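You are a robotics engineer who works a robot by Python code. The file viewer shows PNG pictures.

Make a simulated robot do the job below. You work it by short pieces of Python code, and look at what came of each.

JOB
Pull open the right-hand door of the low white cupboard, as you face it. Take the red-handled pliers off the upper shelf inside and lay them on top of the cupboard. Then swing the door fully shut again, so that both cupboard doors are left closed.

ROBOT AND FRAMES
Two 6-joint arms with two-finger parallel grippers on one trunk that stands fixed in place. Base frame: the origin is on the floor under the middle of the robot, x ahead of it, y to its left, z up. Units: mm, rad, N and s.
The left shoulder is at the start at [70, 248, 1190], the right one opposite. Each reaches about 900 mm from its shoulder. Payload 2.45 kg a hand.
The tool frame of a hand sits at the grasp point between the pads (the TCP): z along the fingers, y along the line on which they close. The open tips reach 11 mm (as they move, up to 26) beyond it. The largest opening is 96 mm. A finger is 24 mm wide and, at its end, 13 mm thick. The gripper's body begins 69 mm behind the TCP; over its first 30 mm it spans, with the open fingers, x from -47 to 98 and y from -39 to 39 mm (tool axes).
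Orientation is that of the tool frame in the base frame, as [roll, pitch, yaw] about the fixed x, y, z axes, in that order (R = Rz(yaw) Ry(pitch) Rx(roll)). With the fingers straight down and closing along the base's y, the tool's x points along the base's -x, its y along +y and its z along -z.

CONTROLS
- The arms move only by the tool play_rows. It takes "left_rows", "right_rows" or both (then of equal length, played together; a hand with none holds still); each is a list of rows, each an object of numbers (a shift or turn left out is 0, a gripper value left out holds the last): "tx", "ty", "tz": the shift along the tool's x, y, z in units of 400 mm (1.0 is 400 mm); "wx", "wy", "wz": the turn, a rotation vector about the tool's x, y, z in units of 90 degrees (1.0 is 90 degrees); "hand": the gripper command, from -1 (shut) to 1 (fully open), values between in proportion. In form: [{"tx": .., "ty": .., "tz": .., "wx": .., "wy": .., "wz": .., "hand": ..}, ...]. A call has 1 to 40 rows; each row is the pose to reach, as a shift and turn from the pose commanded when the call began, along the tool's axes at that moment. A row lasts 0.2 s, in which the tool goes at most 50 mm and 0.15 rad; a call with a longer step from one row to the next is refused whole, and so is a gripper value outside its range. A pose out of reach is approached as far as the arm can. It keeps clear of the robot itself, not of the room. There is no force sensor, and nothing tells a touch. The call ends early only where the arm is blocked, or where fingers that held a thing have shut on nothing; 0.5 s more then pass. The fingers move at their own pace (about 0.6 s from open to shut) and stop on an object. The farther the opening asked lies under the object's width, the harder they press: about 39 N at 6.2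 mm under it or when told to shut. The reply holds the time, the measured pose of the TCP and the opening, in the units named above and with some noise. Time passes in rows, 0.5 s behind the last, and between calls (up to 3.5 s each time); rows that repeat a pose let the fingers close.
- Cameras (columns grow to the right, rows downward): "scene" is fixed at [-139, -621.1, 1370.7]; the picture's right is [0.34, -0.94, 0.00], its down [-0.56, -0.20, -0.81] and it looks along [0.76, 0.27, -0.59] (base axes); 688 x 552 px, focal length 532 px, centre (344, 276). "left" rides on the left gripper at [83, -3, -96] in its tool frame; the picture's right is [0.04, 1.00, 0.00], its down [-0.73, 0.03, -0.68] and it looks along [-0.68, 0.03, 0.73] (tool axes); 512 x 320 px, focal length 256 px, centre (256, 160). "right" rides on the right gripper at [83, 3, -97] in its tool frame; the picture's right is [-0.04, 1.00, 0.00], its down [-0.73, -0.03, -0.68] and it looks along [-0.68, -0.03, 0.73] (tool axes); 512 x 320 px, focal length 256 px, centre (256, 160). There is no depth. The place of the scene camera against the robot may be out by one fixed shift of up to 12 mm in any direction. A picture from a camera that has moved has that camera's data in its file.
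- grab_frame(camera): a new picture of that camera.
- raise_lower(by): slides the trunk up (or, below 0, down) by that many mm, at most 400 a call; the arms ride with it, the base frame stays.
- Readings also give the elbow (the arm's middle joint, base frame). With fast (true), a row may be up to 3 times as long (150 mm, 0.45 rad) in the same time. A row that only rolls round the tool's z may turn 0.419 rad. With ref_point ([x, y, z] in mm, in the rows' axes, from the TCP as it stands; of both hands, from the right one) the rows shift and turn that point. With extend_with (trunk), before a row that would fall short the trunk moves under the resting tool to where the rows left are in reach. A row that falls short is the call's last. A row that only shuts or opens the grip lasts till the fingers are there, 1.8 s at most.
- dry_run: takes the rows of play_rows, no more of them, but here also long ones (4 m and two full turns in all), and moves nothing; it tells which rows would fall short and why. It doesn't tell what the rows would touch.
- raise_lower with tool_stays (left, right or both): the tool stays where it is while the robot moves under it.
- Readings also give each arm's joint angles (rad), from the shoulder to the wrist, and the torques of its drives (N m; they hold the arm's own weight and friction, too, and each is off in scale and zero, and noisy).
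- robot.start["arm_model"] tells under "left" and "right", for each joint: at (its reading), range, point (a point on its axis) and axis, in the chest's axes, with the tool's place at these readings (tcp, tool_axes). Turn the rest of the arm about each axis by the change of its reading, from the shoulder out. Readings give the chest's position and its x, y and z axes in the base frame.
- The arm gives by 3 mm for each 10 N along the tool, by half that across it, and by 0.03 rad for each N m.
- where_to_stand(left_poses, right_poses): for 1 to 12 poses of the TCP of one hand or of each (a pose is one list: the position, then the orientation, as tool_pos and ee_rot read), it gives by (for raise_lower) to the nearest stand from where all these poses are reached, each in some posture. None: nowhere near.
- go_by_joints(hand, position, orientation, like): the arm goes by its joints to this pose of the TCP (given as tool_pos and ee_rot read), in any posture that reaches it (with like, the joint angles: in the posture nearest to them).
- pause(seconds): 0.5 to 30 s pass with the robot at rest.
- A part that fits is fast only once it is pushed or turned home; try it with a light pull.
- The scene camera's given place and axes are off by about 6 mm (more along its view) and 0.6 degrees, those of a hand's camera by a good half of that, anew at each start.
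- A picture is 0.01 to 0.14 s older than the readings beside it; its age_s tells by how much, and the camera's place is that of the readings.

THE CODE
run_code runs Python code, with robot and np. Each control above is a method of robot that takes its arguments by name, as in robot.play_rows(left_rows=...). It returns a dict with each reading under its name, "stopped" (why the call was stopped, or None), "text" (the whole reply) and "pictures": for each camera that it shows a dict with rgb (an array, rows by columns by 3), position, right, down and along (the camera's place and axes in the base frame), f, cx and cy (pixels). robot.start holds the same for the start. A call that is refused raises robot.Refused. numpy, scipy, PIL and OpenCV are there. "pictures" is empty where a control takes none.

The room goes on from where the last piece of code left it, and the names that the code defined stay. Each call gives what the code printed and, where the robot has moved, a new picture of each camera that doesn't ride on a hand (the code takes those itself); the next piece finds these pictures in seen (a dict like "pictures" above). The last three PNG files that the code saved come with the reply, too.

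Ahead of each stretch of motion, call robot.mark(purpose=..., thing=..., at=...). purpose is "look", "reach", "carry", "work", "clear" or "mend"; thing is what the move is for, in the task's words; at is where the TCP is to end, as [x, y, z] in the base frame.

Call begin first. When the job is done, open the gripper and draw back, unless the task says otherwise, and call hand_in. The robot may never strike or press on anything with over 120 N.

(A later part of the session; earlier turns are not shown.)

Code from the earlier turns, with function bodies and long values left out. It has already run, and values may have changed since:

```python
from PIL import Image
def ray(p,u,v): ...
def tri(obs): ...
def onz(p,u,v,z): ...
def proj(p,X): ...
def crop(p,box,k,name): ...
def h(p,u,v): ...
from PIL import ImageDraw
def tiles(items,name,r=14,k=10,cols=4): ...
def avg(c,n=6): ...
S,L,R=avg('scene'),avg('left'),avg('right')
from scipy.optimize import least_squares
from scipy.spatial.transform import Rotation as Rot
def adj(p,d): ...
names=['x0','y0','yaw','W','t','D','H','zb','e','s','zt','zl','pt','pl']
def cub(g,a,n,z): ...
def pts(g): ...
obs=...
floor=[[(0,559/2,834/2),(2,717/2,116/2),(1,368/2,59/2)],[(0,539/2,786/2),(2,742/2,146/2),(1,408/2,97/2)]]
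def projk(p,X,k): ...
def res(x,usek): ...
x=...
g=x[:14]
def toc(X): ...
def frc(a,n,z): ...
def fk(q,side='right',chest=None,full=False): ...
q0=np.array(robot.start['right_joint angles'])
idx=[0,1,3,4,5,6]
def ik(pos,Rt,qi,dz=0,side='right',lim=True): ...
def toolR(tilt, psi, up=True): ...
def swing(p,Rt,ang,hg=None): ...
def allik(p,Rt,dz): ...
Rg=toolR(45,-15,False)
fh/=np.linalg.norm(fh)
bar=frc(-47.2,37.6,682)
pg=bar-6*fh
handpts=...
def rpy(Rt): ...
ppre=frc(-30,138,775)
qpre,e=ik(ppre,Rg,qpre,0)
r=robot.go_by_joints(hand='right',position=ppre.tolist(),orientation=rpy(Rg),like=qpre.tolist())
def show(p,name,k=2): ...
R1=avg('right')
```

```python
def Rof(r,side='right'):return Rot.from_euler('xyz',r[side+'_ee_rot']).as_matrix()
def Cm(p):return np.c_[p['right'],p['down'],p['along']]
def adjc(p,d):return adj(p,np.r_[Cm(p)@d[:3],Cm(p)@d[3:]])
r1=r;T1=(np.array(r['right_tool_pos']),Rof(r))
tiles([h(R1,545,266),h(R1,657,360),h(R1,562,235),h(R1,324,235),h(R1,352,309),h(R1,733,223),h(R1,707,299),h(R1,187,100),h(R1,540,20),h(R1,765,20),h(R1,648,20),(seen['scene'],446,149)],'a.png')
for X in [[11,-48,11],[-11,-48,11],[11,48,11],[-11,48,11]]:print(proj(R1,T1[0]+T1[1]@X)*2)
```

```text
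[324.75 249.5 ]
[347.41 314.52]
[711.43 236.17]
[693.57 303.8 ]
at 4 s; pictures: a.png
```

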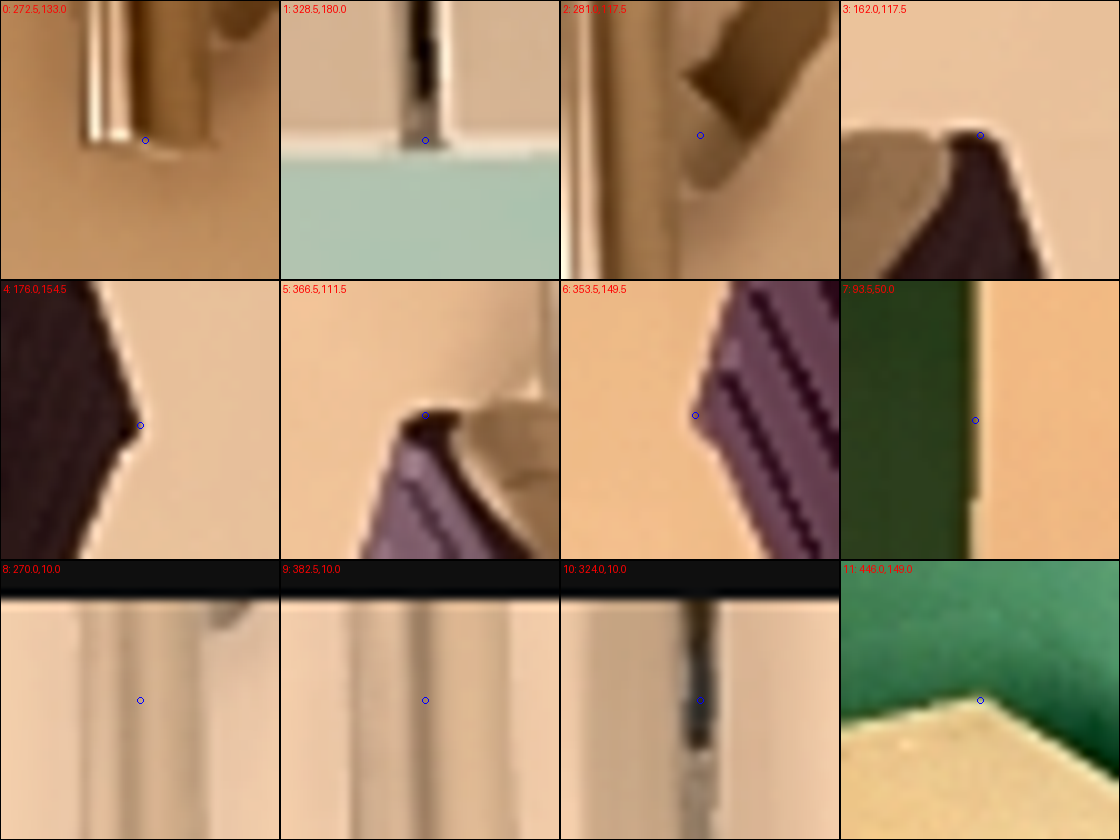

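```python
obs2=obs+[(3,'Rt',272.8,133.5),(3,'sf',328.4,179.3),(3,'Rpt',282.3,115.5),(0,'BL',446,148.6)]
def vline(p,g,a,n,u,v):
    p0,p1=proj(p,cub(g,a,n,600)),proj(p,cub(g,a,n,750));return p0[0]+(p1[0]-p0[0])*(v-p0[1])/(p1[1]-p0[1])-u
def res2(x):
    g=x[:14];cs=[adj(S,x[14:20]),adj(L,x[20:26]),adj(adjc(R,x[26:32]),x[38:44]),adj(adjc(R1,x[26:32]),x[44:50])];Q=pts(g);r=[]
    for i,n,u,v in obs2:r+=list((proj(cs[i],Q[n])-[u,v])/(0.6 if (i,n)!=(3,'Rpt') else 2))
    for j,f in enumerate(floor):
        for i,u,v in f:r+=list((proj(cs[i],[x[32+2*j],x[33+2*j],0])-[u,v])/0.8)
    r+=[vline(cs[3],g,*a)/.5 for a in [(-g[3]+1,0,93.5,50),(-g[8],g[9],270.2,10),(g[8],g[9],382.9,10),(0,0,324,10)]]
    c=adjc(R1,x[26:32])
    for X,uv in zip([[x[36],-48,x[37]],[-x[36],-48,x[37]],[x[36],48,x[37]],[-x[36],48,x[37]]],[(163.8,118.2),(176,154.5),(364,112.6),(353.3,149.5)]):
        r+=list((proj(c,T1[0]+T1[1]@X)-uv)/1.5)
    for i,(sp,sr) in enumerate([(8,.008),(3,.005),(3,.005)]):
        r+=list(x[14+6*i:17+6*i]/sp)+list(x[17+6*i:20+6*i]/sr)
    r+=[(x[36]-11.5)/1,(x[37]-11)/1.5]+list(x[38:50]/np.tile([.7,.7,.7,.002,.002,.002],2))
    return np.array(r)
sol=least_squares(res2,np.r_[x[:26],np.zeros(6),x[32:36],11,11,np.zeros(12)],x_scale='jac');x2=sol.x
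sd=np.sqrt(np.diag(np.linalg.inv(sol.jac.T@sol.jac)))
print(sol.cost,{n:(round(float(v),3),round(float(e),3)) for n,v,e in zip(names,x2,sd)});print((x2[14:32].reshape(3,6)*[1,1,1,1e3,1e3,1e3]),x2[32:38]);print(sol.fun.round(1))
print('bar old',cub(g,-g[8],g[9],680),'new',cub(x2,-x2[8],x2[9],680))
crop(S,(400,310,480,440),8,'a.png')
```

```text
20.42632159833685 {'x0': (671.859, 1.063), 'y0': (-333.013, 1.086), 'yaw': (0.785, 0.003), 'W': (299.185, 0.862), 't': (19.232, 0.614), 'D': (421.75, 1.757), 'H': (798.609, 1.254), 'zb': (82.506, 3.461), 'e': (46.705, 0.331), 's': (37.5, 0.614), 'zt': (753.959, 1.218), 'zl': (584.812, 1.788), 'pt': (733.036, 1.457), 'pl': (604.521, 2.084)}
[[ -3.45   2.81 -12.32   9.87   4.15   0.36]
 [ -0.8   -3.7    2.71  -1.92  -2.13  -2.12]
 [ -1.49   2.65   2.33   1.54  -4.99  -5.55]] [812.33 -42.69 887.75  31.49  11.69  10.12]
[ 0.4  0.6  0.2 -0.1  0.5 -0.3 -0.8  0.1 -1.  -0.1 -0.5 -0.3 -0.7 -0.  -0.3  0.2 -0.1 -0.   0.5 -0.5 -0.4  0.4 -0.3  0.1  0.2 -0.6  0.4 -0.1  0.2  0.5 -0.4
  0.  -0.5 -0.1  0.2 -0.3  1.2 -0.4 -0.9 -0.1  1.5  2.1 -0.1 -0.3 -0.9  0.3 -0.1  0.3  0.1 -0.7 -0.4  0.3 -0.2 -1.  -0.3 -0.2 -0.7  0.3  0.4 -0.1 -0.1  0.9
 -0.1 -0.9  0.7  0.3 -1.   1.1  1.3  0.6  0.6 -0.7  0.1 -0.2  0.3 -0.8 -0.1  0.2 -0.3  0.3  0.3 -0.1  0.1 -0.3  0.3 -0.5  0.5  0.2  0.3 -0.1 -0.5 -0.1 -0.4
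  0.2 -0.4  0.4 -1.5  1.2  0.5  0.  -0.3 -1.2  0.9 -0.4 -0.4 -0.4 -0.5  0.9  0.8  0.3 -1.  -1.1  0.2 -0.6  0.3 -0.   0.4 -0.4  0.  -0.2 -0.2  0.3 -0.5  0.1
  0.3  0.1]
bar old [ 611.15 -336.93  680.  ] new [ 612.32 -339.5   680.  ]
at 4 s; pictures: a.png
```

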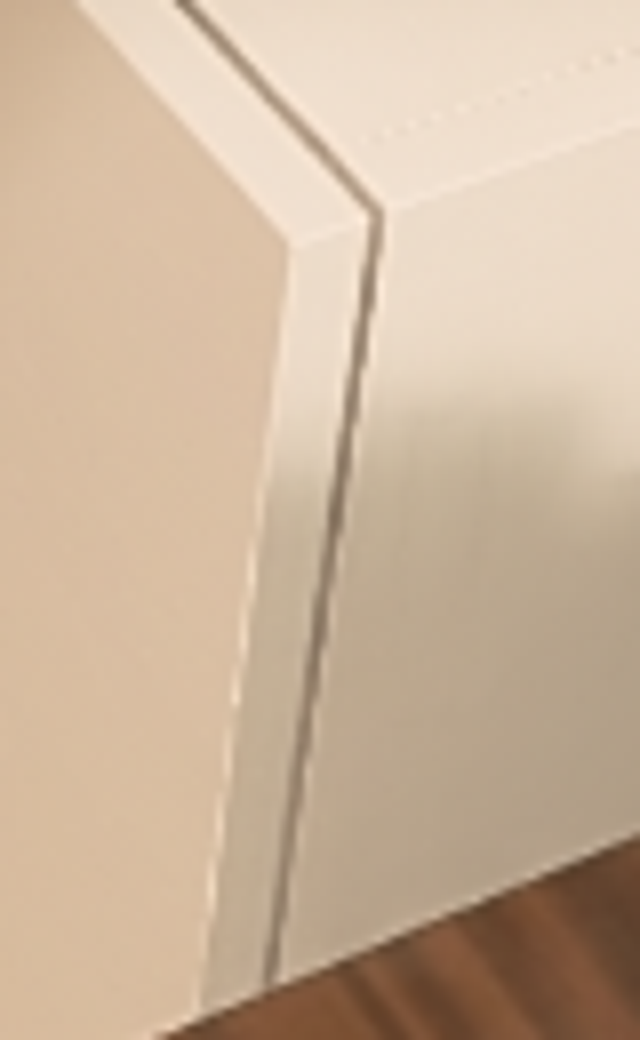

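```python
g=x2[:14].copy();dS=x2[14:20].copy();dR=x2[26:32].copy()
A=np.array([np.cos(g[2]),np.sin(g[2]),0]);N=np.array([-np.sin(g[2]),np.cos(g[2]),0]);O=np.array([g[0],g[1],0])
cmd=[ppre.copy(),Rg.copy()]
def hv(mm):return float(np.clip(2*mm/96-1,-1,1))
def mkrows(poses):
    p0,R0=cmd;rows=[]
    for p,Rt,gap in poses:
        t=R0.T@(p-p0)/400;w=Rot.from_matrix(R0.T@Rt).as_rotvec()/(np.pi/2)
        d=dict(zip(['tx','ty','tz','wx','wy','wz'],map(float,np.r_[t,w])))
        if gap is not None:d['hand']=hv(gap)
        rows.append(d)
    return rows
def rep(r):
    p=np.array(r['right_tool_pos']);print('stopped',r['stopped'],'t',r['time_s'],'tcp',p,'cup',toc(p),'err(tool)',cmd[1].T@(p-cmd[0]),'rot err mrad',1e3*Rot.from_matrix(cmd[1].T@Rof(r)).as_rotvec(),'gap',r['right_finger_gap']);print(' q',r['right_joint angles'],'tau',r['right_joint torques'],'chest',r['chest position'])
def play(poses,**kw):
    r=robot.play_rows(right_rows=mkrows(poses),**kw);cmd[0],cmd[1]=poses[-1][0].copy(),poses[-1][1].copy();rep(r)
    if r['stopped']:print(r['text'])
    return r
def ease(n):
    s=np.arange(1,n+1)/n;return s*s*(3-2*s)
bar=frc(-g[8],g[9],682);pg=bar-5*fh
mid=pg-60*Rg[:,2]
poses=[((1-s)**2*ppre+2*s*(1-s)*mid+s*s*pg,Rg,44) for s in ease(7)]
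r=play(poses)
Rb=avg('right',3);show(Rb,'r.png');c=adjc(Rb,dR)
print([proj(c,frc(-g[8],g[9],z))*2 for z in (620,682,754)],proj(c,np.array(r['right_tool_pos']))*2)
```

```text
stopped None t 5.7 tcp [ 609.4 -336.5  683. ] cup [-46.65  41.68 683.  ] err(tool) [-1.37 -1.02 -0.04] rot err mrad [ 1.91 -3.61 -2.66] gap 44.4
 q [1.494, -0.08, 0.0, 1.292, 1.332, 0.728, -0.281] tau [24.62, 1.88, -0.91, -4.17, -0.36, 0.94, 0.24] chest [5.5, 0.7, 1188.4]
[array([522.58,  45.15]), array([527.45, 287.62]), array([533.34, 580.7 ])] [523.23 290.15]
at 6 s; pictures: scene, r.png
```

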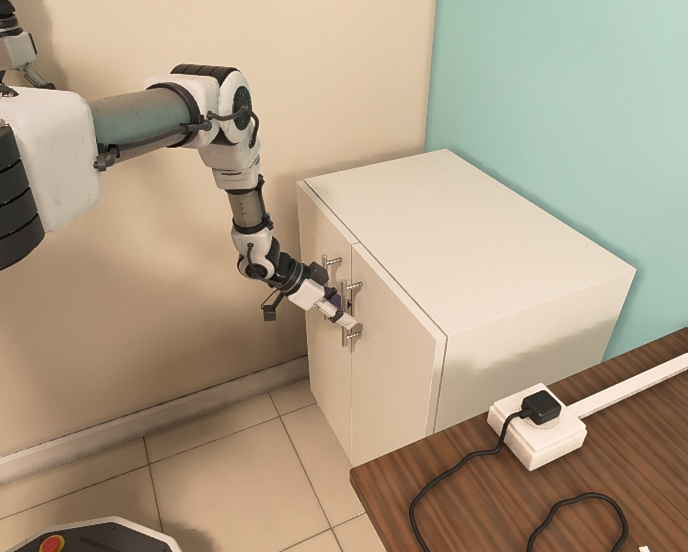

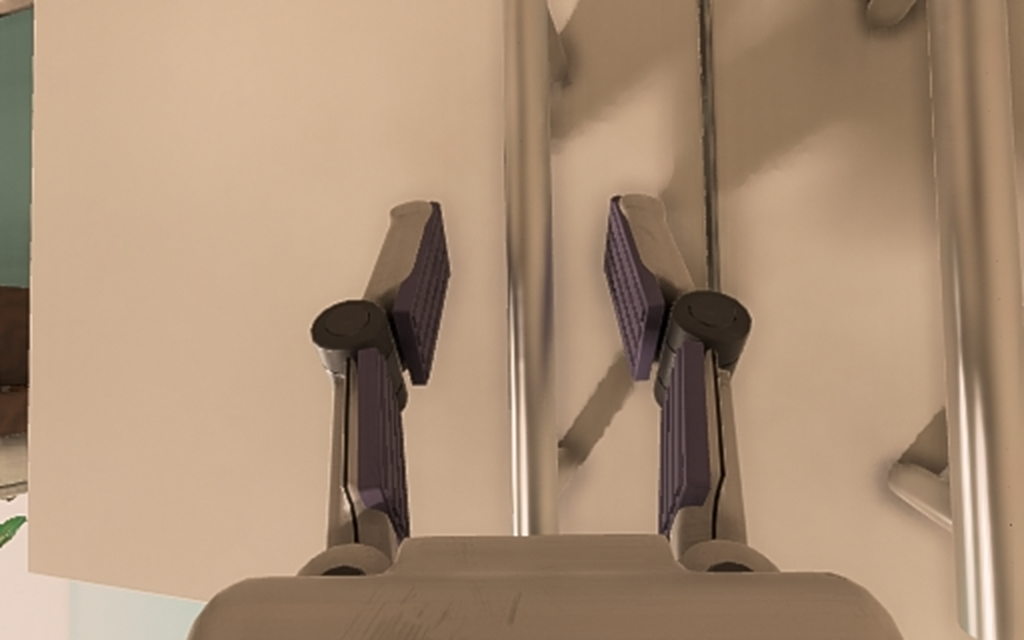

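```python
r=play([(pg,Rg,0)]);rgrip=r
Rc=avg('right',3)
HG=frc(-297,-9,0)
assert 7<r['right_finger_gap']<15
robot.mark(purpose='work',thing='right-hand cupboard door (pull open)',at=swing(pg,Rg,88)[0].round(1).tolist())
r=play([(*swing(pg,Rg,a),None) for a in 35*ease(10)]);r35=r
Rd=avg('right',3);S35=avg('scene',4)
Image.fromarray(np.vstack([Rc['rgb'],Rd['rgb']])).resize((1024,1280),Image.LANCZOS).save('r.png')
crop(S35,(240,240,480,400),5,'a.png')
```

```text
stopped None t 6.5 tcp [ 611.4 -336.5  683.4] cup [-45.23  40.27 683.4 ] err(tool) [-2.36  0.71  0.38] rot err mrad [ 1.21 -2.61 -3.37] gap 11.9
 q [1.494, -0.08, 0.0, 1.29, 1.332, 0.726, -0.283] tau [24.09, 2.26, -0.84, -2.73, 0.07, 1.36, 0.28] chest [5.8, 0.9, 1188.4]
stopped None t 8.9 tcp [ 462.  -287.4  682.7] cup [-116.2   180.61  682.7 ] err(tool) [ 0.66  5.01 -1.65] rot err mrad [-12.95  -1.59  -1.36] gap 11.9
 q [1.47, -0.063, 0.0, 1.948, 0.36, 1.23, 0.237] tau [18.77, 6.92, -1.33, 1.65, 2.89, 0.88, 0.25] chest [4.9, 1.7, 1189.8]
at 9 s; pictures: scene, r.png, a.png
```

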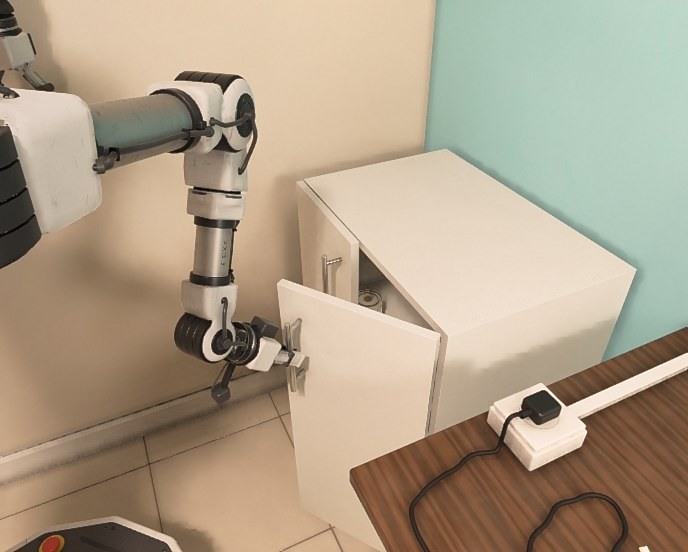

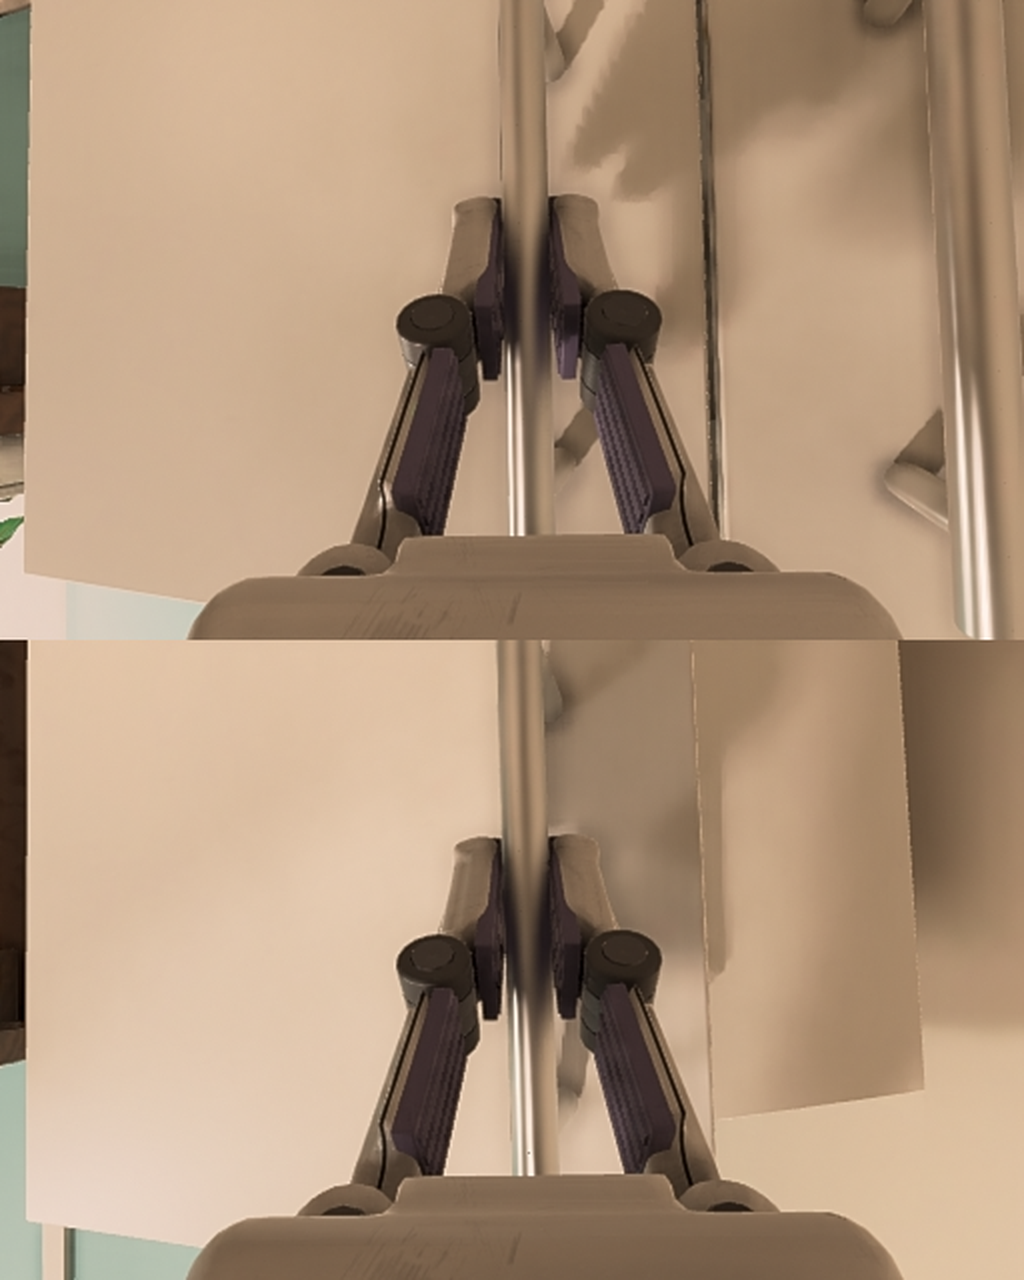

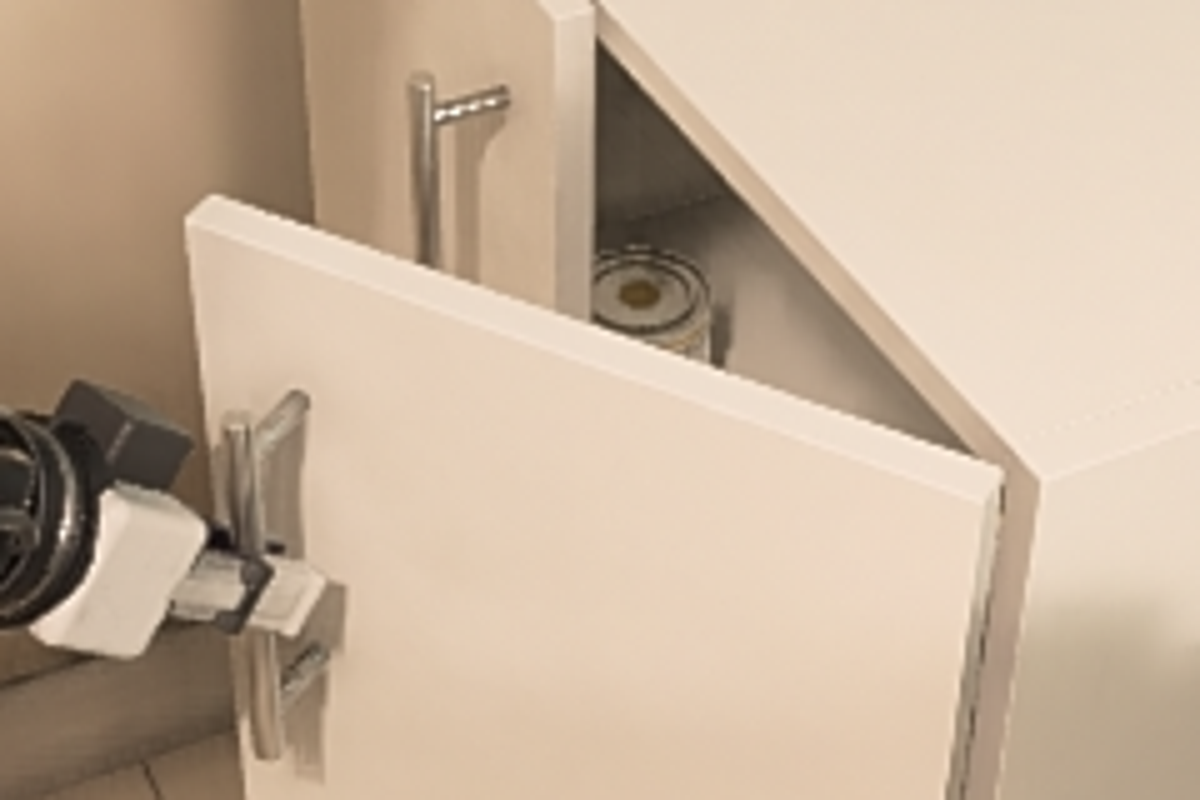

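```python
S2=adj(S,dS)
print('free corner',toc(onz(S2,240+187/5,240+219/5,797.6)),'hinge corner',toc(onz(S2,240+982/5,240+503/5,797.6)),'table',toc(onz(S2,350,470,748)))
HG0=HG.copy();HG=frc(-298.5,0,0)
poses=[]
for i,s in enumerate(ease(13)):
    a=35+54*s;w=min(1,(i+1)/2)
    poses.append((*swing(pg,Rg,a,HG0*(1-w)+HG*w),None))
d=robot.dry_run(right_rows=mkrows(poses));print(d['text'])
q=np.array(r['right_joint angles'])
for p,Rt,_ in poses:
    q,e=ik(p,Rt,q);print(toc(p),q,round(e,4))
```

```text
free corner [-57.04 170.35 797.6 ] hinge corner [-298.65    0.09  797.6 ] table [-412.13  200.72  748.  ]
every row is in reach
[-120.84  181.43  682.  ] [ 1.47 -0.06  0.    1.94  0.36  1.23  0.22] 0.0
[-126.59  190.5   682.  ] [ 1.45 -0.05  0.    1.97  0.31  1.27  0.21] 0.0
[-139.8   201.64  682.  ] [ 1.43 -0.01  0.    2.01  0.23  1.35  0.18] 0.0
[-157.57  214.44  682.  ] [1.39 0.05 0.   2.06 0.12 1.44 0.11] 0.0
[-179.28  227.23  682.  ] [ 1.35  0.14  0.    2.1  -0.03  1.53  0.02] 0.0
[-203.98  238.56  682.  ] [ 1.31  0.25  0.    2.13 -0.2   1.59 -0.12] 0.0
[-230.38  247.4   682.  ] [ 1.27  0.38  0.    2.14 -0.39  1.6  -0.26] 0.0
[-256.92  253.21  682.  ] [ 1.25  0.51  0.    2.13 -0.59  1.56 -0.4 ] 0.0
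[-281.96  256.07  682.  ] [ 1.24  0.64  0.    2.11 -0.76  1.48 -0.51] 0.0
[-303.85  256.55  682.  ] [ 1.24  0.76  0.    2.08 -0.91  1.39 -0.58] 0.0
[-321.11  255.61  682.  ] [ 1.25  0.84  0.    2.04 -1.02  1.3  -0.61] 0.0
[-332.37  254.36  682.  ] [ 1.25  0.9   0.    2.02 -1.1   1.24 -0.62] 0.0
[-336.41  253.79  682.  ] [ 1.26  0.92  0.    2.01 -1.13  1.22 -0.63] 0.0
at 9 s; pictures: scene
```

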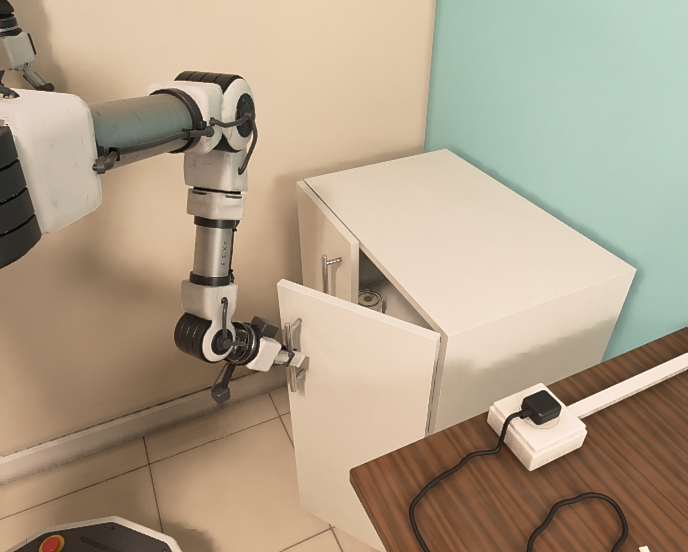

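```python
r=play(poses);r89=r
Re=avg('right',3);show(Re,'r.png');S89=avg('scene',3);show(S89,'s.png')
```

```text
stopped None t 11.9 tcp [ 255.5 -391.9  682.5] cup [-336.14  252.66  682.5 ] err(tool) [-0.76 -1.01  0.05] rot err mrad [-6.16 -4.6  -2.57] gap 11.9
 q [1.258, 0.925, 0.0, 2.014, -1.141, 1.22, -0.632] tau [6.27, 6.0, -1.22, 1.97, -0.23, -0.49, 0.34] chest [3.2, -0.3, 1188.8]
at 12 s; pictures: scene, r.png, s.png
```

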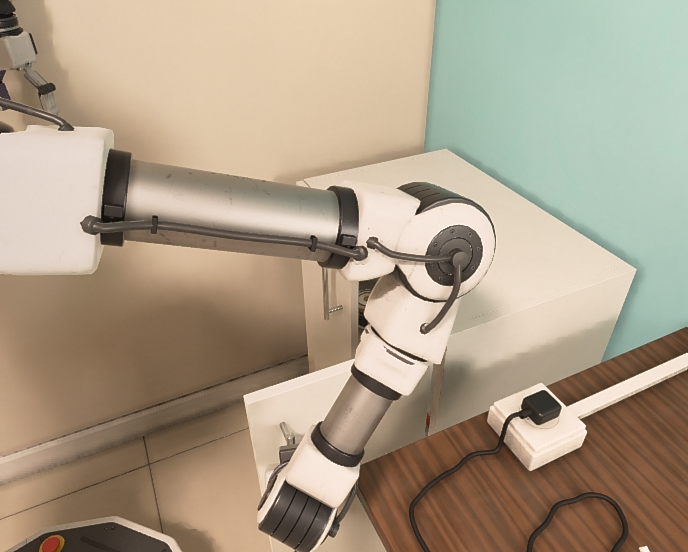

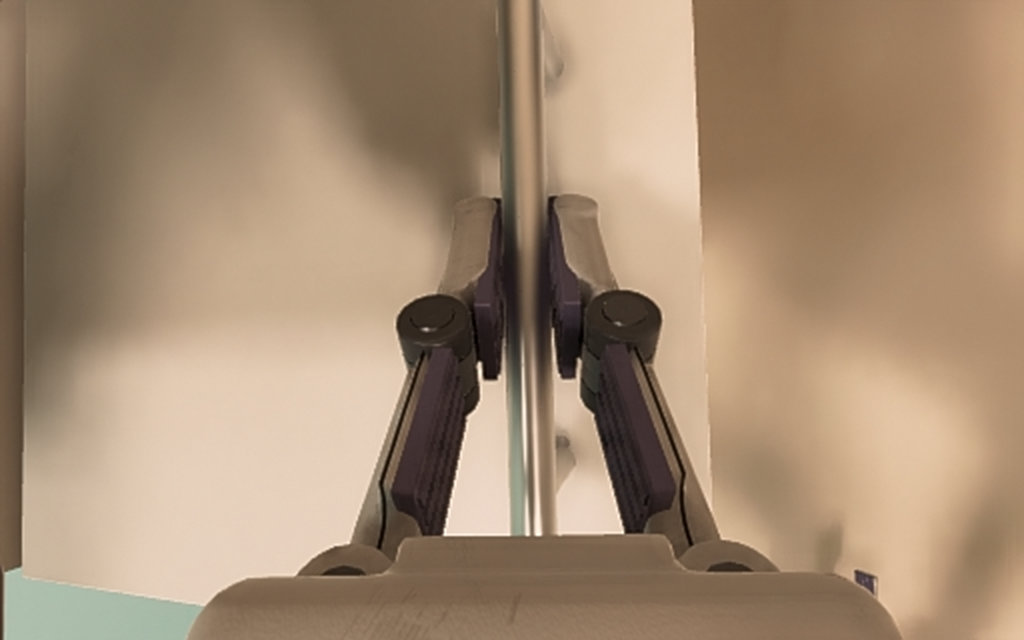

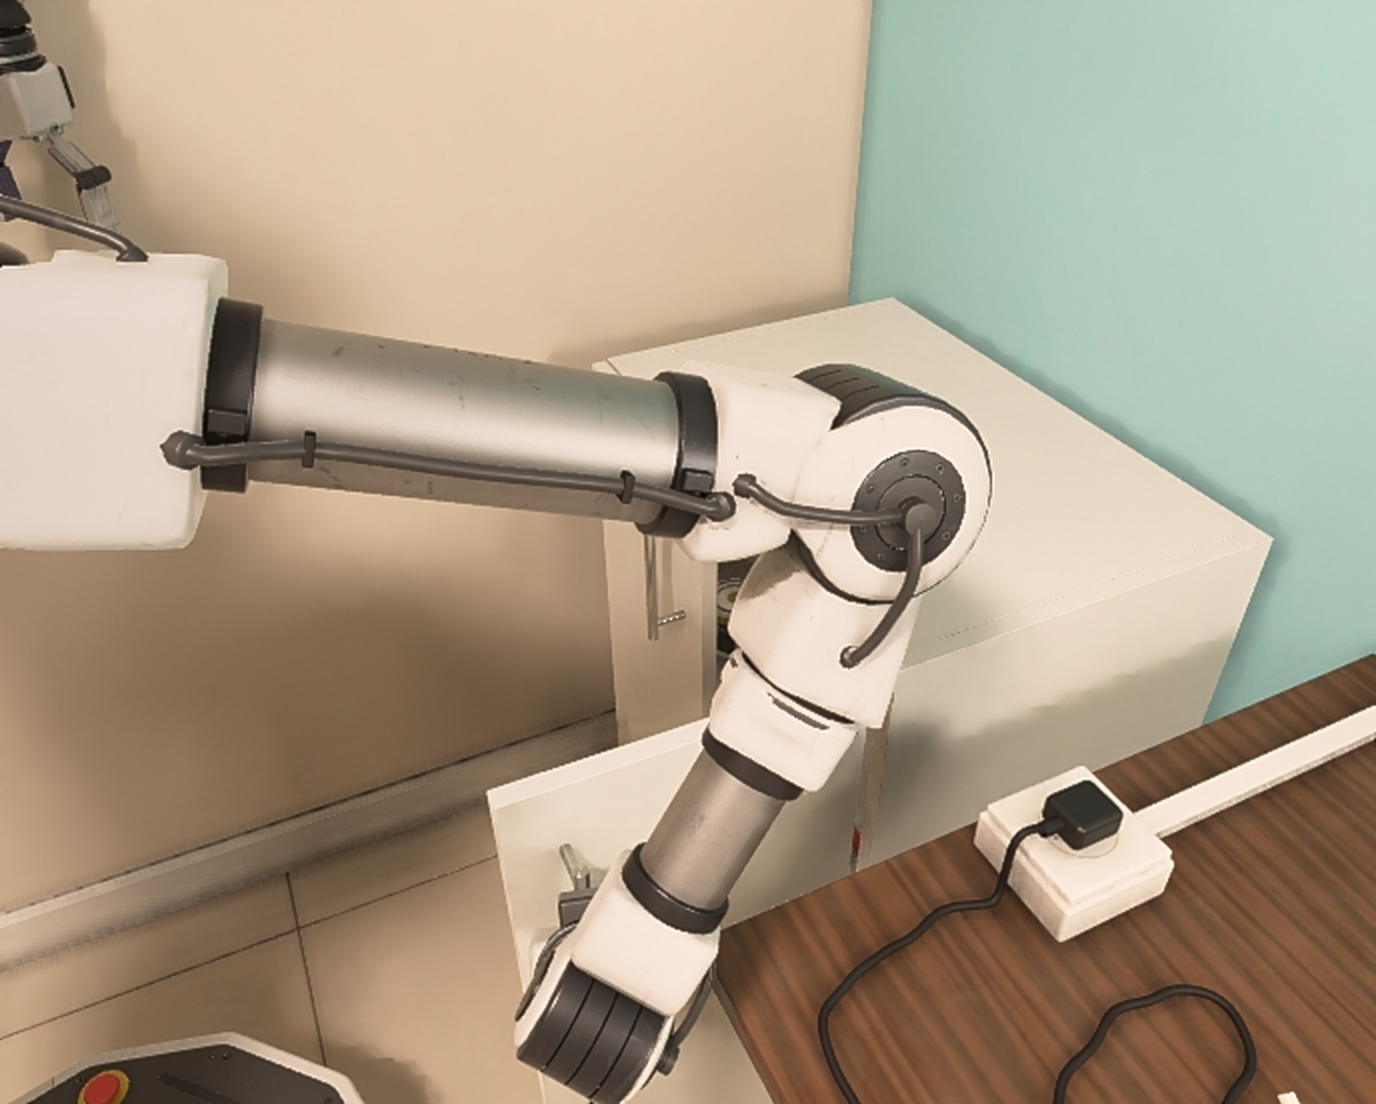

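```python
crop(S89,(405,380,455,445),12,'a.png')
for z in [450,480,510,540,570,600]:print(z,toc(onz(S2,428,420,z)),'shelf/left wall',toc(onz(S2,240+700/5,240+202/5,z)),'can',toc(onz(S2,240+640/5,240+292/5,z)))
from scipy.interpolate import CubicSpline
def handcloud(gap):
    tip=26 if gap<20 else 26-15*((gap-20)/76)**2
    h2=gap/2
    P=[[x,s*y,z] for x in(-12,0,12) for s in(-1,1) for y in(h2,h2+13) for z in np.linspace(-18,tip,5)]
    P+=[[x,s*(h2+24),-22] for x in(-15,15) for s in(-1,1)]
    P+=[[x,s*y,z] for x in(-12,12) for s in(-1,1) for y,z in((h2*.5+28,-45),(38,-69))]
    P+=[[x,y,z] for x in(-47,0,47) for y in(-39,0,39) for z in(-69,-100,-130,-170)]
    P+=[[x,y,z] for x in(70,103) for y in(-20,20) for z in(-78,-120)]
    P+=[[x,y,z] for x in(-85,) for y in(-25,25) for z in(-95,-135)]
    P+=[[x,y,z] for x in(-50,50) for y in(-55,55) for z in(-207,-245)]
    return np.array(P,float)
def dbox(Pc,lo,hi):
    d=np.maximum(np.array(lo)-Pc,Pc-np.array(hi));return (np.linalg.norm(np.maximum(d,0),axis=1)+np.minimum(d.max(1),0)).min()
def tocs(Pw):X=Pw-O;return np.c_[X@A,X@N,X[:,2]]
def clear(p,Rt,gap,ang=89):
    Pw=p+handcloud(gap)@Rt.T;Pc=tocs(Pw)
    Pd=tocs(HG+Rot.from_euler('z',-ang,degrees=True).apply(Pw-HG))
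    return dict(door=round(dbox(Pd,[-299,-18,80],[0,0,798])),bar=round(dbox(Pd,[-53,0,584],[-40.5,43.5,754])),table=round(dbox(Pc,[-1500,-430,0],[-412,202,748])),top=round(dbox(Pc,[-300,-422,780],[300,-19,799])),ldoor=round(dbox(Pc,[0,-19,80],[300,0,799])),lbar=round(dbox(Pc,[40,0,584],[53,44,754])),side=round(dbox(Pc,[-300,-422,80],[-281,-19,799])))
def spline(keys,n,easing=True):
    K=np.array(keys,float);d=np.r_[0,np.cumsum(np.maximum(np.linalg.norm(np.diff(K[:,:3],axis=0),axis=1),np.linalg.norm(np.diff(K[:,3:5],axis=0),axis=1)*5))]
    cs=CubicSpline(d/d[-1],K,bc_type='natural')
    v=np.minimum(1,np.minimum(np.arange(n)+.8,n-np.arange(n)-.2)/3.);s=np.cumsum(v)/v.sum()
    return cs(s)
def check(poses,q,dz=0,ang=89,gap=44):
    pp,RR=cmd
    for p,Rt,gp in poses:
        gap=gap if gp is None else gp
        q,e=ik(p,Rt,q,dz);print(toc(p).round(),'%3.0f %.2f'%(np.linalg.norm(p-pp),Rot.from_matrix(RR.T@Rt).magnitude()),q[idx],round(e,3),clear(p,Rt,gap,ang));pp,RR=p,Rt
c0=toc(cmd[0])
K=spline([[*c0,45,74],[-372,268,686,45,73],[-378,320,680,45,62],[-320,368,665,45,42],[-225,345,665,45,18],[-165,250,680,45,3],[-150,140,690,45,0]],19)
poses=[(frc(*k[:3]),toolR(k[3],k[4],False),44) for k in K]
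check(poses,np.array(r['right_joint angles']));print(robot.dry_run(right_rows=mkrows(poses))['text'])
```

```text
450 [-197.72  -82.88  450.  ] shelf/left wall [ 276.79 -223.9   450.  ] can [ 219.21 -155.93  450.  ]
480 [-216.87  -67.79  480.  ] shelf/left wall [ 241.97 -204.16  480.  ] can [ 186.29 -138.43  480.  ]
510 [-236.02  -52.71  510.  ] shelf/left wall [ 207.14 -184.42  510.  ] can [ 153.37 -120.94  510.  ]
540 [-255.17  -37.63  540.  ] shelf/left wall [ 172.32 -164.68  540.  ] can [ 120.45 -103.44  540.  ]
570 [-274.33  -22.55  570.  ] shelf/left wall [ 137.49 -144.94  570.  ] can [ 87.52 -85.95 570.  ]
600 [-293.48   -7.46  600.  ] shelf/left wall [ 102.67 -125.2   600.  ] can [ 54.6  -68.45 600.  ]
[-346.  256.  683.]  10 0.00 [ 1.25  0.94  2.01 -1.15  1.22 -0.63] 0.0 {'door': 18, 'bar': 12, 'table': 31, 'top': 251, 'ldoor': 394, 'lbar': 408, 'side': 236}
[-364.  262.  685.]  20 0.01 [ 1.23  0.99  2.01 -1.2   1.22 -0.64] 0.0 {'door': 36, 'bar': 15, 'table': 25, 'top': 261, 'ldoor': 414, 'lbar': 428, 'side': 246}
[-380.  284.  685.]  27 0.07 [ 1.13  0.95  2.04 -1.15  1.37 -0.65] 0.0 {'door': 51, 'bar': 26, 'table': 42, 'top': 289, 'ldoor': 441, 'lbar': 454, 'side': 270}
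[-379.  317.  680.]  33 0.13 [ 0.98  0.77  2.09 -0.96  1.66 -0.6 ] 0.0 {'door': 59, 'bar': 38, 'table': 77, 'top': 321, 'ldoor': 462, 'lbar': 472, 'side': 302}
[-367.  343.  675.]  29 0.12 [ 0.88  0.57  2.13 -0.74  1.89 -0.48] 0.0 {'door': 62, 'bar': 49, 'table': 107, 'top': 345, 'ldoor': 472, 'lbar': 479, 'side': 325}
[-348.  359.  670.]  25 0.11 [ 0.86  0.4   2.15 -0.51  2.01 -0.32] 0.012 {'door': 56, 'bar': 58, 'table': 129, 'top': 359, 'ldoor': 472, 'lbar': 473, 'side': 338}
[-324.  367.  666.]  25 0.11 [ 0.89  0.25  2.17 -0.27  2.01 -0.13] 0.054 {'door': 46, 'bar': 66, 'table': 146, 'top': 366, 'ldoor': 464, 'lbar': 459, 'side': 345}
[-298.  370.  663.]  26 0.11 [0.92 0.06 2.17 0.05 2.01 0.12] 0.037 {'door': 35, 'bar': 70, 'table': 162, 'top': 370, 'ldoor': 449, 'lbar': 440, 'side': 347}
[-272.  367.  662.]  27 0.12 [ 0.96 -0.09  2.16  0.29  1.96  0.32] 0.0 {'door': 29, 'bar': 69, 'table': 175, 'top': 369, 'ldoor': 428, 'lbar': 417, 'side': 346}
[-246.  358.  663.]  27 0.11 [ 1.04 -0.21  2.15  0.48  1.81  0.46] 0.0 {'door': 24, 'bar': 68, 'table': 187, 'top': 362, 'ldoor': 404, 'lbar': 390, 'side': 340}
[-222.  343.  665.]  29 0.11 [ 1.13 -0.29  2.13  0.6   1.64  0.55] 0.0 {'door': 29, 'bar': 68, 'table': 195, 'top': 349, 'ldoor': 375, 'lbar': 360, 'side': 328}
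[-201.  320.  669.]  31 0.09 [ 1.23 -0.33  2.11  0.68  1.49  0.58] 0.0 {'door': 33, 'bar': 71, 'table': 200, 'top': 329, 'ldoor': 342, 'lbar': 327, 'side': 311}
[-183.  292.  674.]  33 0.08 [ 1.31 -0.33  2.07  0.71  1.36  0.57] 0.0 {'door': 46, 'bar': 73, 'table': 204, 'top': 304, 'ldoor': 307, 'lbar': 293, 'side': 289}
[-169.  261.  678.]  34 0.06 [ 1.38 -0.29  2.04  0.73  1.26  0.54] 0.0 {'door': 59, 'bar': 79, 'table': 206, 'top': 275, 'ldoor': 272, 'lbar': 260, 'side': 264}
[-160.  230.  682.]  33 0.04 [ 1.43 -0.23  2.    0.72  1.19  0.48] 0.0 {'door': 70, 'bar': 88, 'table': 209, 'top': 246, 'ldoor': 239, 'lbar': 230, 'side': 238}
[-154.  198.  686.]  33 0.02 [ 1.47 -0.17  1.96  0.7   1.14  0.42] 0.0 {'door': 76, 'bar': 96, 'table': 212, 'top': 217, 'ldoor': 209, 'lbar': 204, 'side': 212}
[-152.  168.  688.]  30 0.01 [ 1.5  -0.1   1.92  0.67  1.09  0.36] 0.0 {'door': 79, 'bar': 103, 'table': 214, 'top': 190, 'ldoor': 184, 'lbar': 185, 'side': 187}
[-150.  149.  689.]  19 0.00 [ 1.51 -0.05  1.89  0.65  1.07  0.32] 0.0 {'door': 77, 'bar': 105, 'table': 216, 'top': 173, 'ldoor': 169, 'lbar': 174, 'side': 171}
[-150.  140.  690.]   9 0.00 [ 1.52 -0.03  1.88  0.64  1.06  0.3 ] 0.0 {'door': 74, 'bar': 105, 'table': 216, 'top': 166, 'ldoor': 162, 'lbar': 170, 'side': 164}
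right hand would fall short: row 7, 8, 9, 10 (row 7: joint 5 at its end (1 is at the shoulder); short by 25.0 mm and 0.105 rad; another posture of the arm reaches the last pose; with extend_with the robot looks for a place from which the rows are in reach)
at 12 s; pictures: scene, a.png
```

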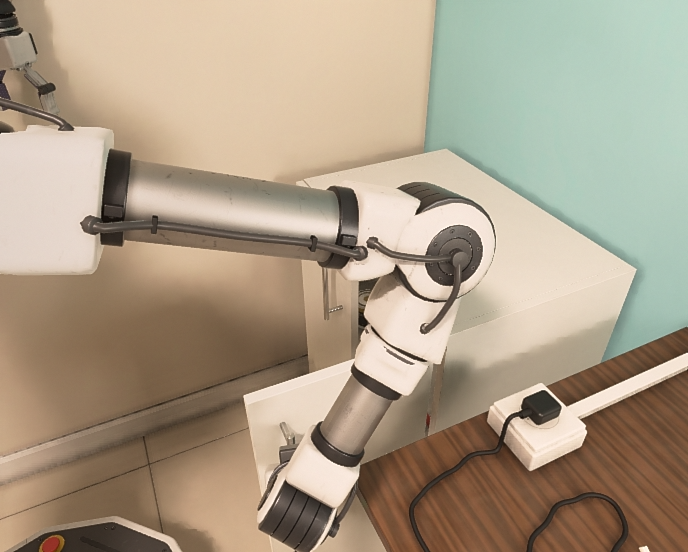

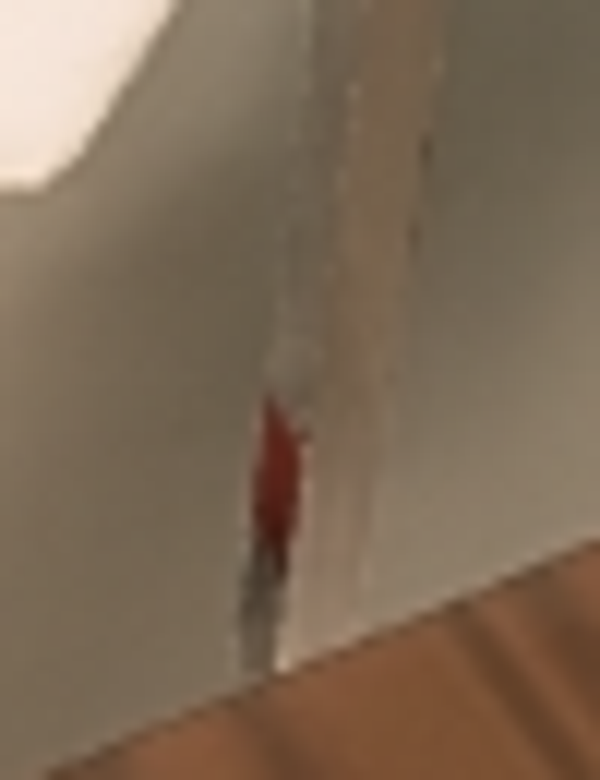

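```python
K=spline([[*c0,45,74],[-370,268,682,46,73],[-372,318,660,52,64],[-315,362,635,58,46],[-228,340,635,58,22],[-178,250,660,57,5],[-170,130,680,55,0]],19)
poses=[(frc(*k[:3]),toolR(k[3],k[4],False),44 if i<12 else 70) for i,k in enumerate(K)]
check(poses,np.array(r['right_joint angles']));print(robot.dry_run(right_rows=mkrows(poses))['text'])
for dz in [-80,-120,-160,-200]:
    print(dz,[ik(frc(-190,-100,465),toolR(t,0,False),[1.5,.2,0,1.3,.5,.6,0],dz) for t in (50,60)])
```

```text
[-346.  256.  683.]  10 0.00 [ 1.25  0.94  2.01 -1.15  1.22 -0.63] 0.0 {'door': 18, 'bar': 12, 'table': 31, 'top': 251, 'ldoor': 394, 'lbar': 408, 'side': 236}
[-364.  263.  683.]  20 0.01 [ 1.22  0.98  2.01 -1.18  1.22 -0.64] 0.0 {'door': 36, 'bar': 14, 'table': 26, 'top': 263, 'ldoor': 414, 'lbar': 428, 'side': 246}
[-377.  286.  675.]  27 0.07 [ 1.13  0.92  2.04 -1.09  1.33 -0.65] 0.0 {'door': 50, 'bar': 23, 'table': 44, 'top': 290, 'ldoor': 439, 'lbar': 452, 'side': 271}
[-372.  317.  660.]  35 0.13 [ 1.03  0.74  2.09 -0.86  1.51 -0.6 ] 0.0 {'door': 55, 'bar': 32, 'table': 77, 'top': 319, 'ldoor': 457, 'lbar': 467, 'side': 301}
[-358.  341.  648.]  30 0.12 [ 0.97  0.55  2.13 -0.64  1.64 -0.48] 0.0 {'door': 57, 'bar': 44, 'table': 104, 'top': 336, 'ldoor': 465, 'lbar': 471, 'side': 322}
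[-338.  355.  640.]  26 0.11 [ 0.96  0.39  2.15 -0.43  1.71 -0.32] 0.0 {'door': 47, 'bar': 54, 'table': 125, 'top': 345, 'ldoor': 463, 'lbar': 466, 'side': 334}
[-315.  362.  635.]  25 0.11 [ 0.98  0.24  2.16 -0.23  1.72 -0.15] 0.0 {'door': 37, 'bar': 62, 'table': 143, 'top': 349, 'ldoor': 455, 'lbar': 453, 'side': 341}
[-290.  364.  632.]  24 0.11 [ 1.01  0.1   2.16 -0.04  1.69  0.03] 0.0 {'door': 27, 'bar': 66, 'table': 158, 'top': 351, 'ldoor': 443, 'lbar': 435, 'side': 343}
[-266.  361.  631.]  24 0.11 [ 1.06 -0.02  2.15  0.12  1.62  0.19] 0.0 {'door': 24, 'bar': 66, 'table': 171, 'top': 348, 'ldoor': 425, 'lbar': 413, 'side': 342}
[-243.  351.  632.]  25 0.11 [ 1.13 -0.11  2.13  0.26  1.53  0.33] 0.0 {'door': 20, 'bar': 64, 'table': 181, 'top': 340, 'ldoor': 401, 'lbar': 387, 'side': 334}
[-222.  334.  637.]  27 0.11 [ 1.2  -0.17  2.12  0.36  1.41  0.43] 0.0 {'door': 22, 'bar': 63, 'table': 187, 'top': 325, 'ldoor': 372, 'lbar': 357, 'side': 321}
[-204.  310.  644.]  31 0.10 [ 1.29 -0.19  2.1   0.43  1.29  0.49] 0.0 {'door': 27, 'bar': 61, 'table': 190, 'top': 303, 'ldoor': 339, 'lbar': 325, 'side': 302}
[-189.  282.  652.]  34 0.09 [ 1.36 -0.18  2.07  0.47  1.17  0.51] 0.0 {'door': 24, 'bar': 49, 'table': 179, 'top': 277, 'ldoor': 302, 'lbar': 287, 'side': 277}
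[-178.  250.  660.]  34 0.07 [ 1.43 -0.14  2.04  0.5   1.08  0.49] 0.0 {'door': 37, 'bar': 56, 'table': 180, 'top': 248, 'ldoor': 267, 'lbar': 254, 'side': 251}
[-172.  219.  667.]  33 0.05 [ 1.48 -0.09  2.    0.51  1.01  0.45] 0.0 {'door': 44, 'bar': 62, 'table': 182, 'top': 218, 'ldoor': 235, 'lbar': 226, 'side': 224}
[-169.  187.  672.]  32 0.03 [ 1.52 -0.02  1.96  0.51  0.95  0.39] 0.0 {'door': 48, 'bar': 74, 'table': 183, 'top': 188, 'ldoor': 206, 'lbar': 203, 'side': 195}
[-169.  157.  676.]  30 0.01 [1.54 0.04 1.92 0.5  0.91 0.32] 0.0 {'door': 49, 'bar': 85, 'table': 184, 'top': 160, 'ldoor': 183, 'lbar': 186, 'side': 168}
[-170.  138.  679.]  19 0.01 [1.56 0.08 1.89 0.5  0.89 0.28] 0.0 {'door': 49, 'bar': 85, 'table': 183, 'top': 142, 'ldoor': 169, 'lbar': 178, 'side': 150}
[-170.  130.  680.]   9 0.00 [1.56 0.1  1.88 0.49 0.88 0.26] 0.0 {'door': 49, 'bar': 85, 'table': 183, 'top': 134, 'ldoor': 164, 'lbar': 174, 'side': 143}
every row is in reach
-80 [(array([ 0.91,  0.3 ,  0.  ,  0.36,  1.46,  0.2 , -0.91]), np.float64(1.315922309300466e-11)), (array([ 0.87,  0.32,  0.  ,  0.19,  2.86,  0.27, -2.31]), np.float64(0.013728846902109232))]
-120 [(array([ 1.15,  0.32,  0.  ,  0.78,  0.74,  0.3 , -0.25]), np.float64(4.301543945338506e-15)), (array([ 1.17,  0.35,  0.  ,  0.7 ,  1.75,  0.11, -1.28]), np.float64(1.4193850767687085e-15))]
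-160 [(array([ 1.31,  0.35,  0.  ,  1.  ,  0.6 ,  0.37, -0.16]), np.float64(2.369716922656584e-15)), (array([ 1.33,  0.38,  0.  ,  0.94,  1.07,  0.14, -0.66]), np.float64(7.667017628717193e-14))]
-200 [(array([ 1.44,  0.38,  0.  ,  1.17,  0.55,  0.43, -0.16]), np.float64(3.0778759458804646e-13)), (array([ 1.47,  0.41,  0.  ,  1.1 ,  0.91,  0.19, -0.55]), np.float64(6.317769089191113e-12))]
at 12 s; pictures: scene
```

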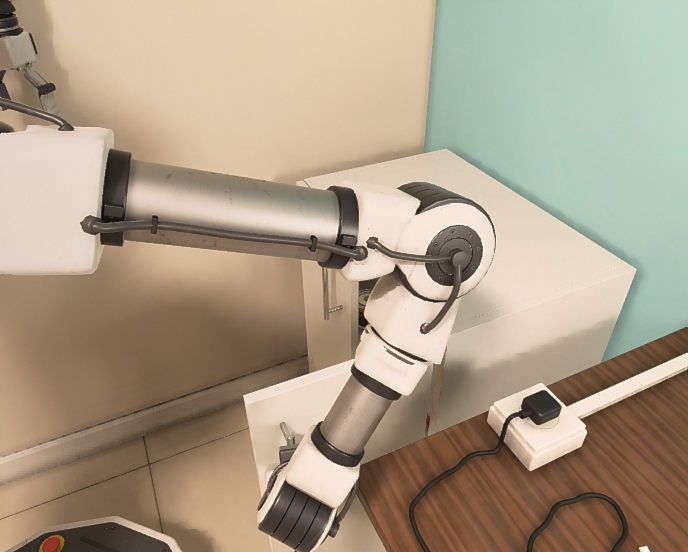

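```python
import itertools
def drawbox(d,p,T,lo,hi,col,off,k):
    Cs=np.array(list(itertools.product(*zip(lo,hi))),float)
    for i in range(8):
        for j in range(i+1,8):
            if (Cs[i]!=Cs[j]).sum()==1:
                a,b=[(proj(p,T[0]+T[1]@c)-off)*k for c in (Cs[i],Cs[j])];d.line((*a,*b),fill=col)
T=(np.array(r35['right_tool_pos']),Rof(r35))
im=Image.fromarray(S35['rgb']).crop((160,270,320,420)).resize((160*7,150*7),Image.BICUBIC);d=ImageDraw.Draw(im)
drawbox(d,S2,T,[-85,-25,-135],[-40,25,-95],(255,0,0),[160,270],7);drawbox(d,S2,T,[-38,-39,-110],[38,39,-69],(0,200,0),[160,270],7);drawbox(d,S2,T,[70,-20,-120],[103,20,-78],(0,0,255),[160,270],7)
im.save('a.png')
```

```text
at 12 s; pictures: a.png
```

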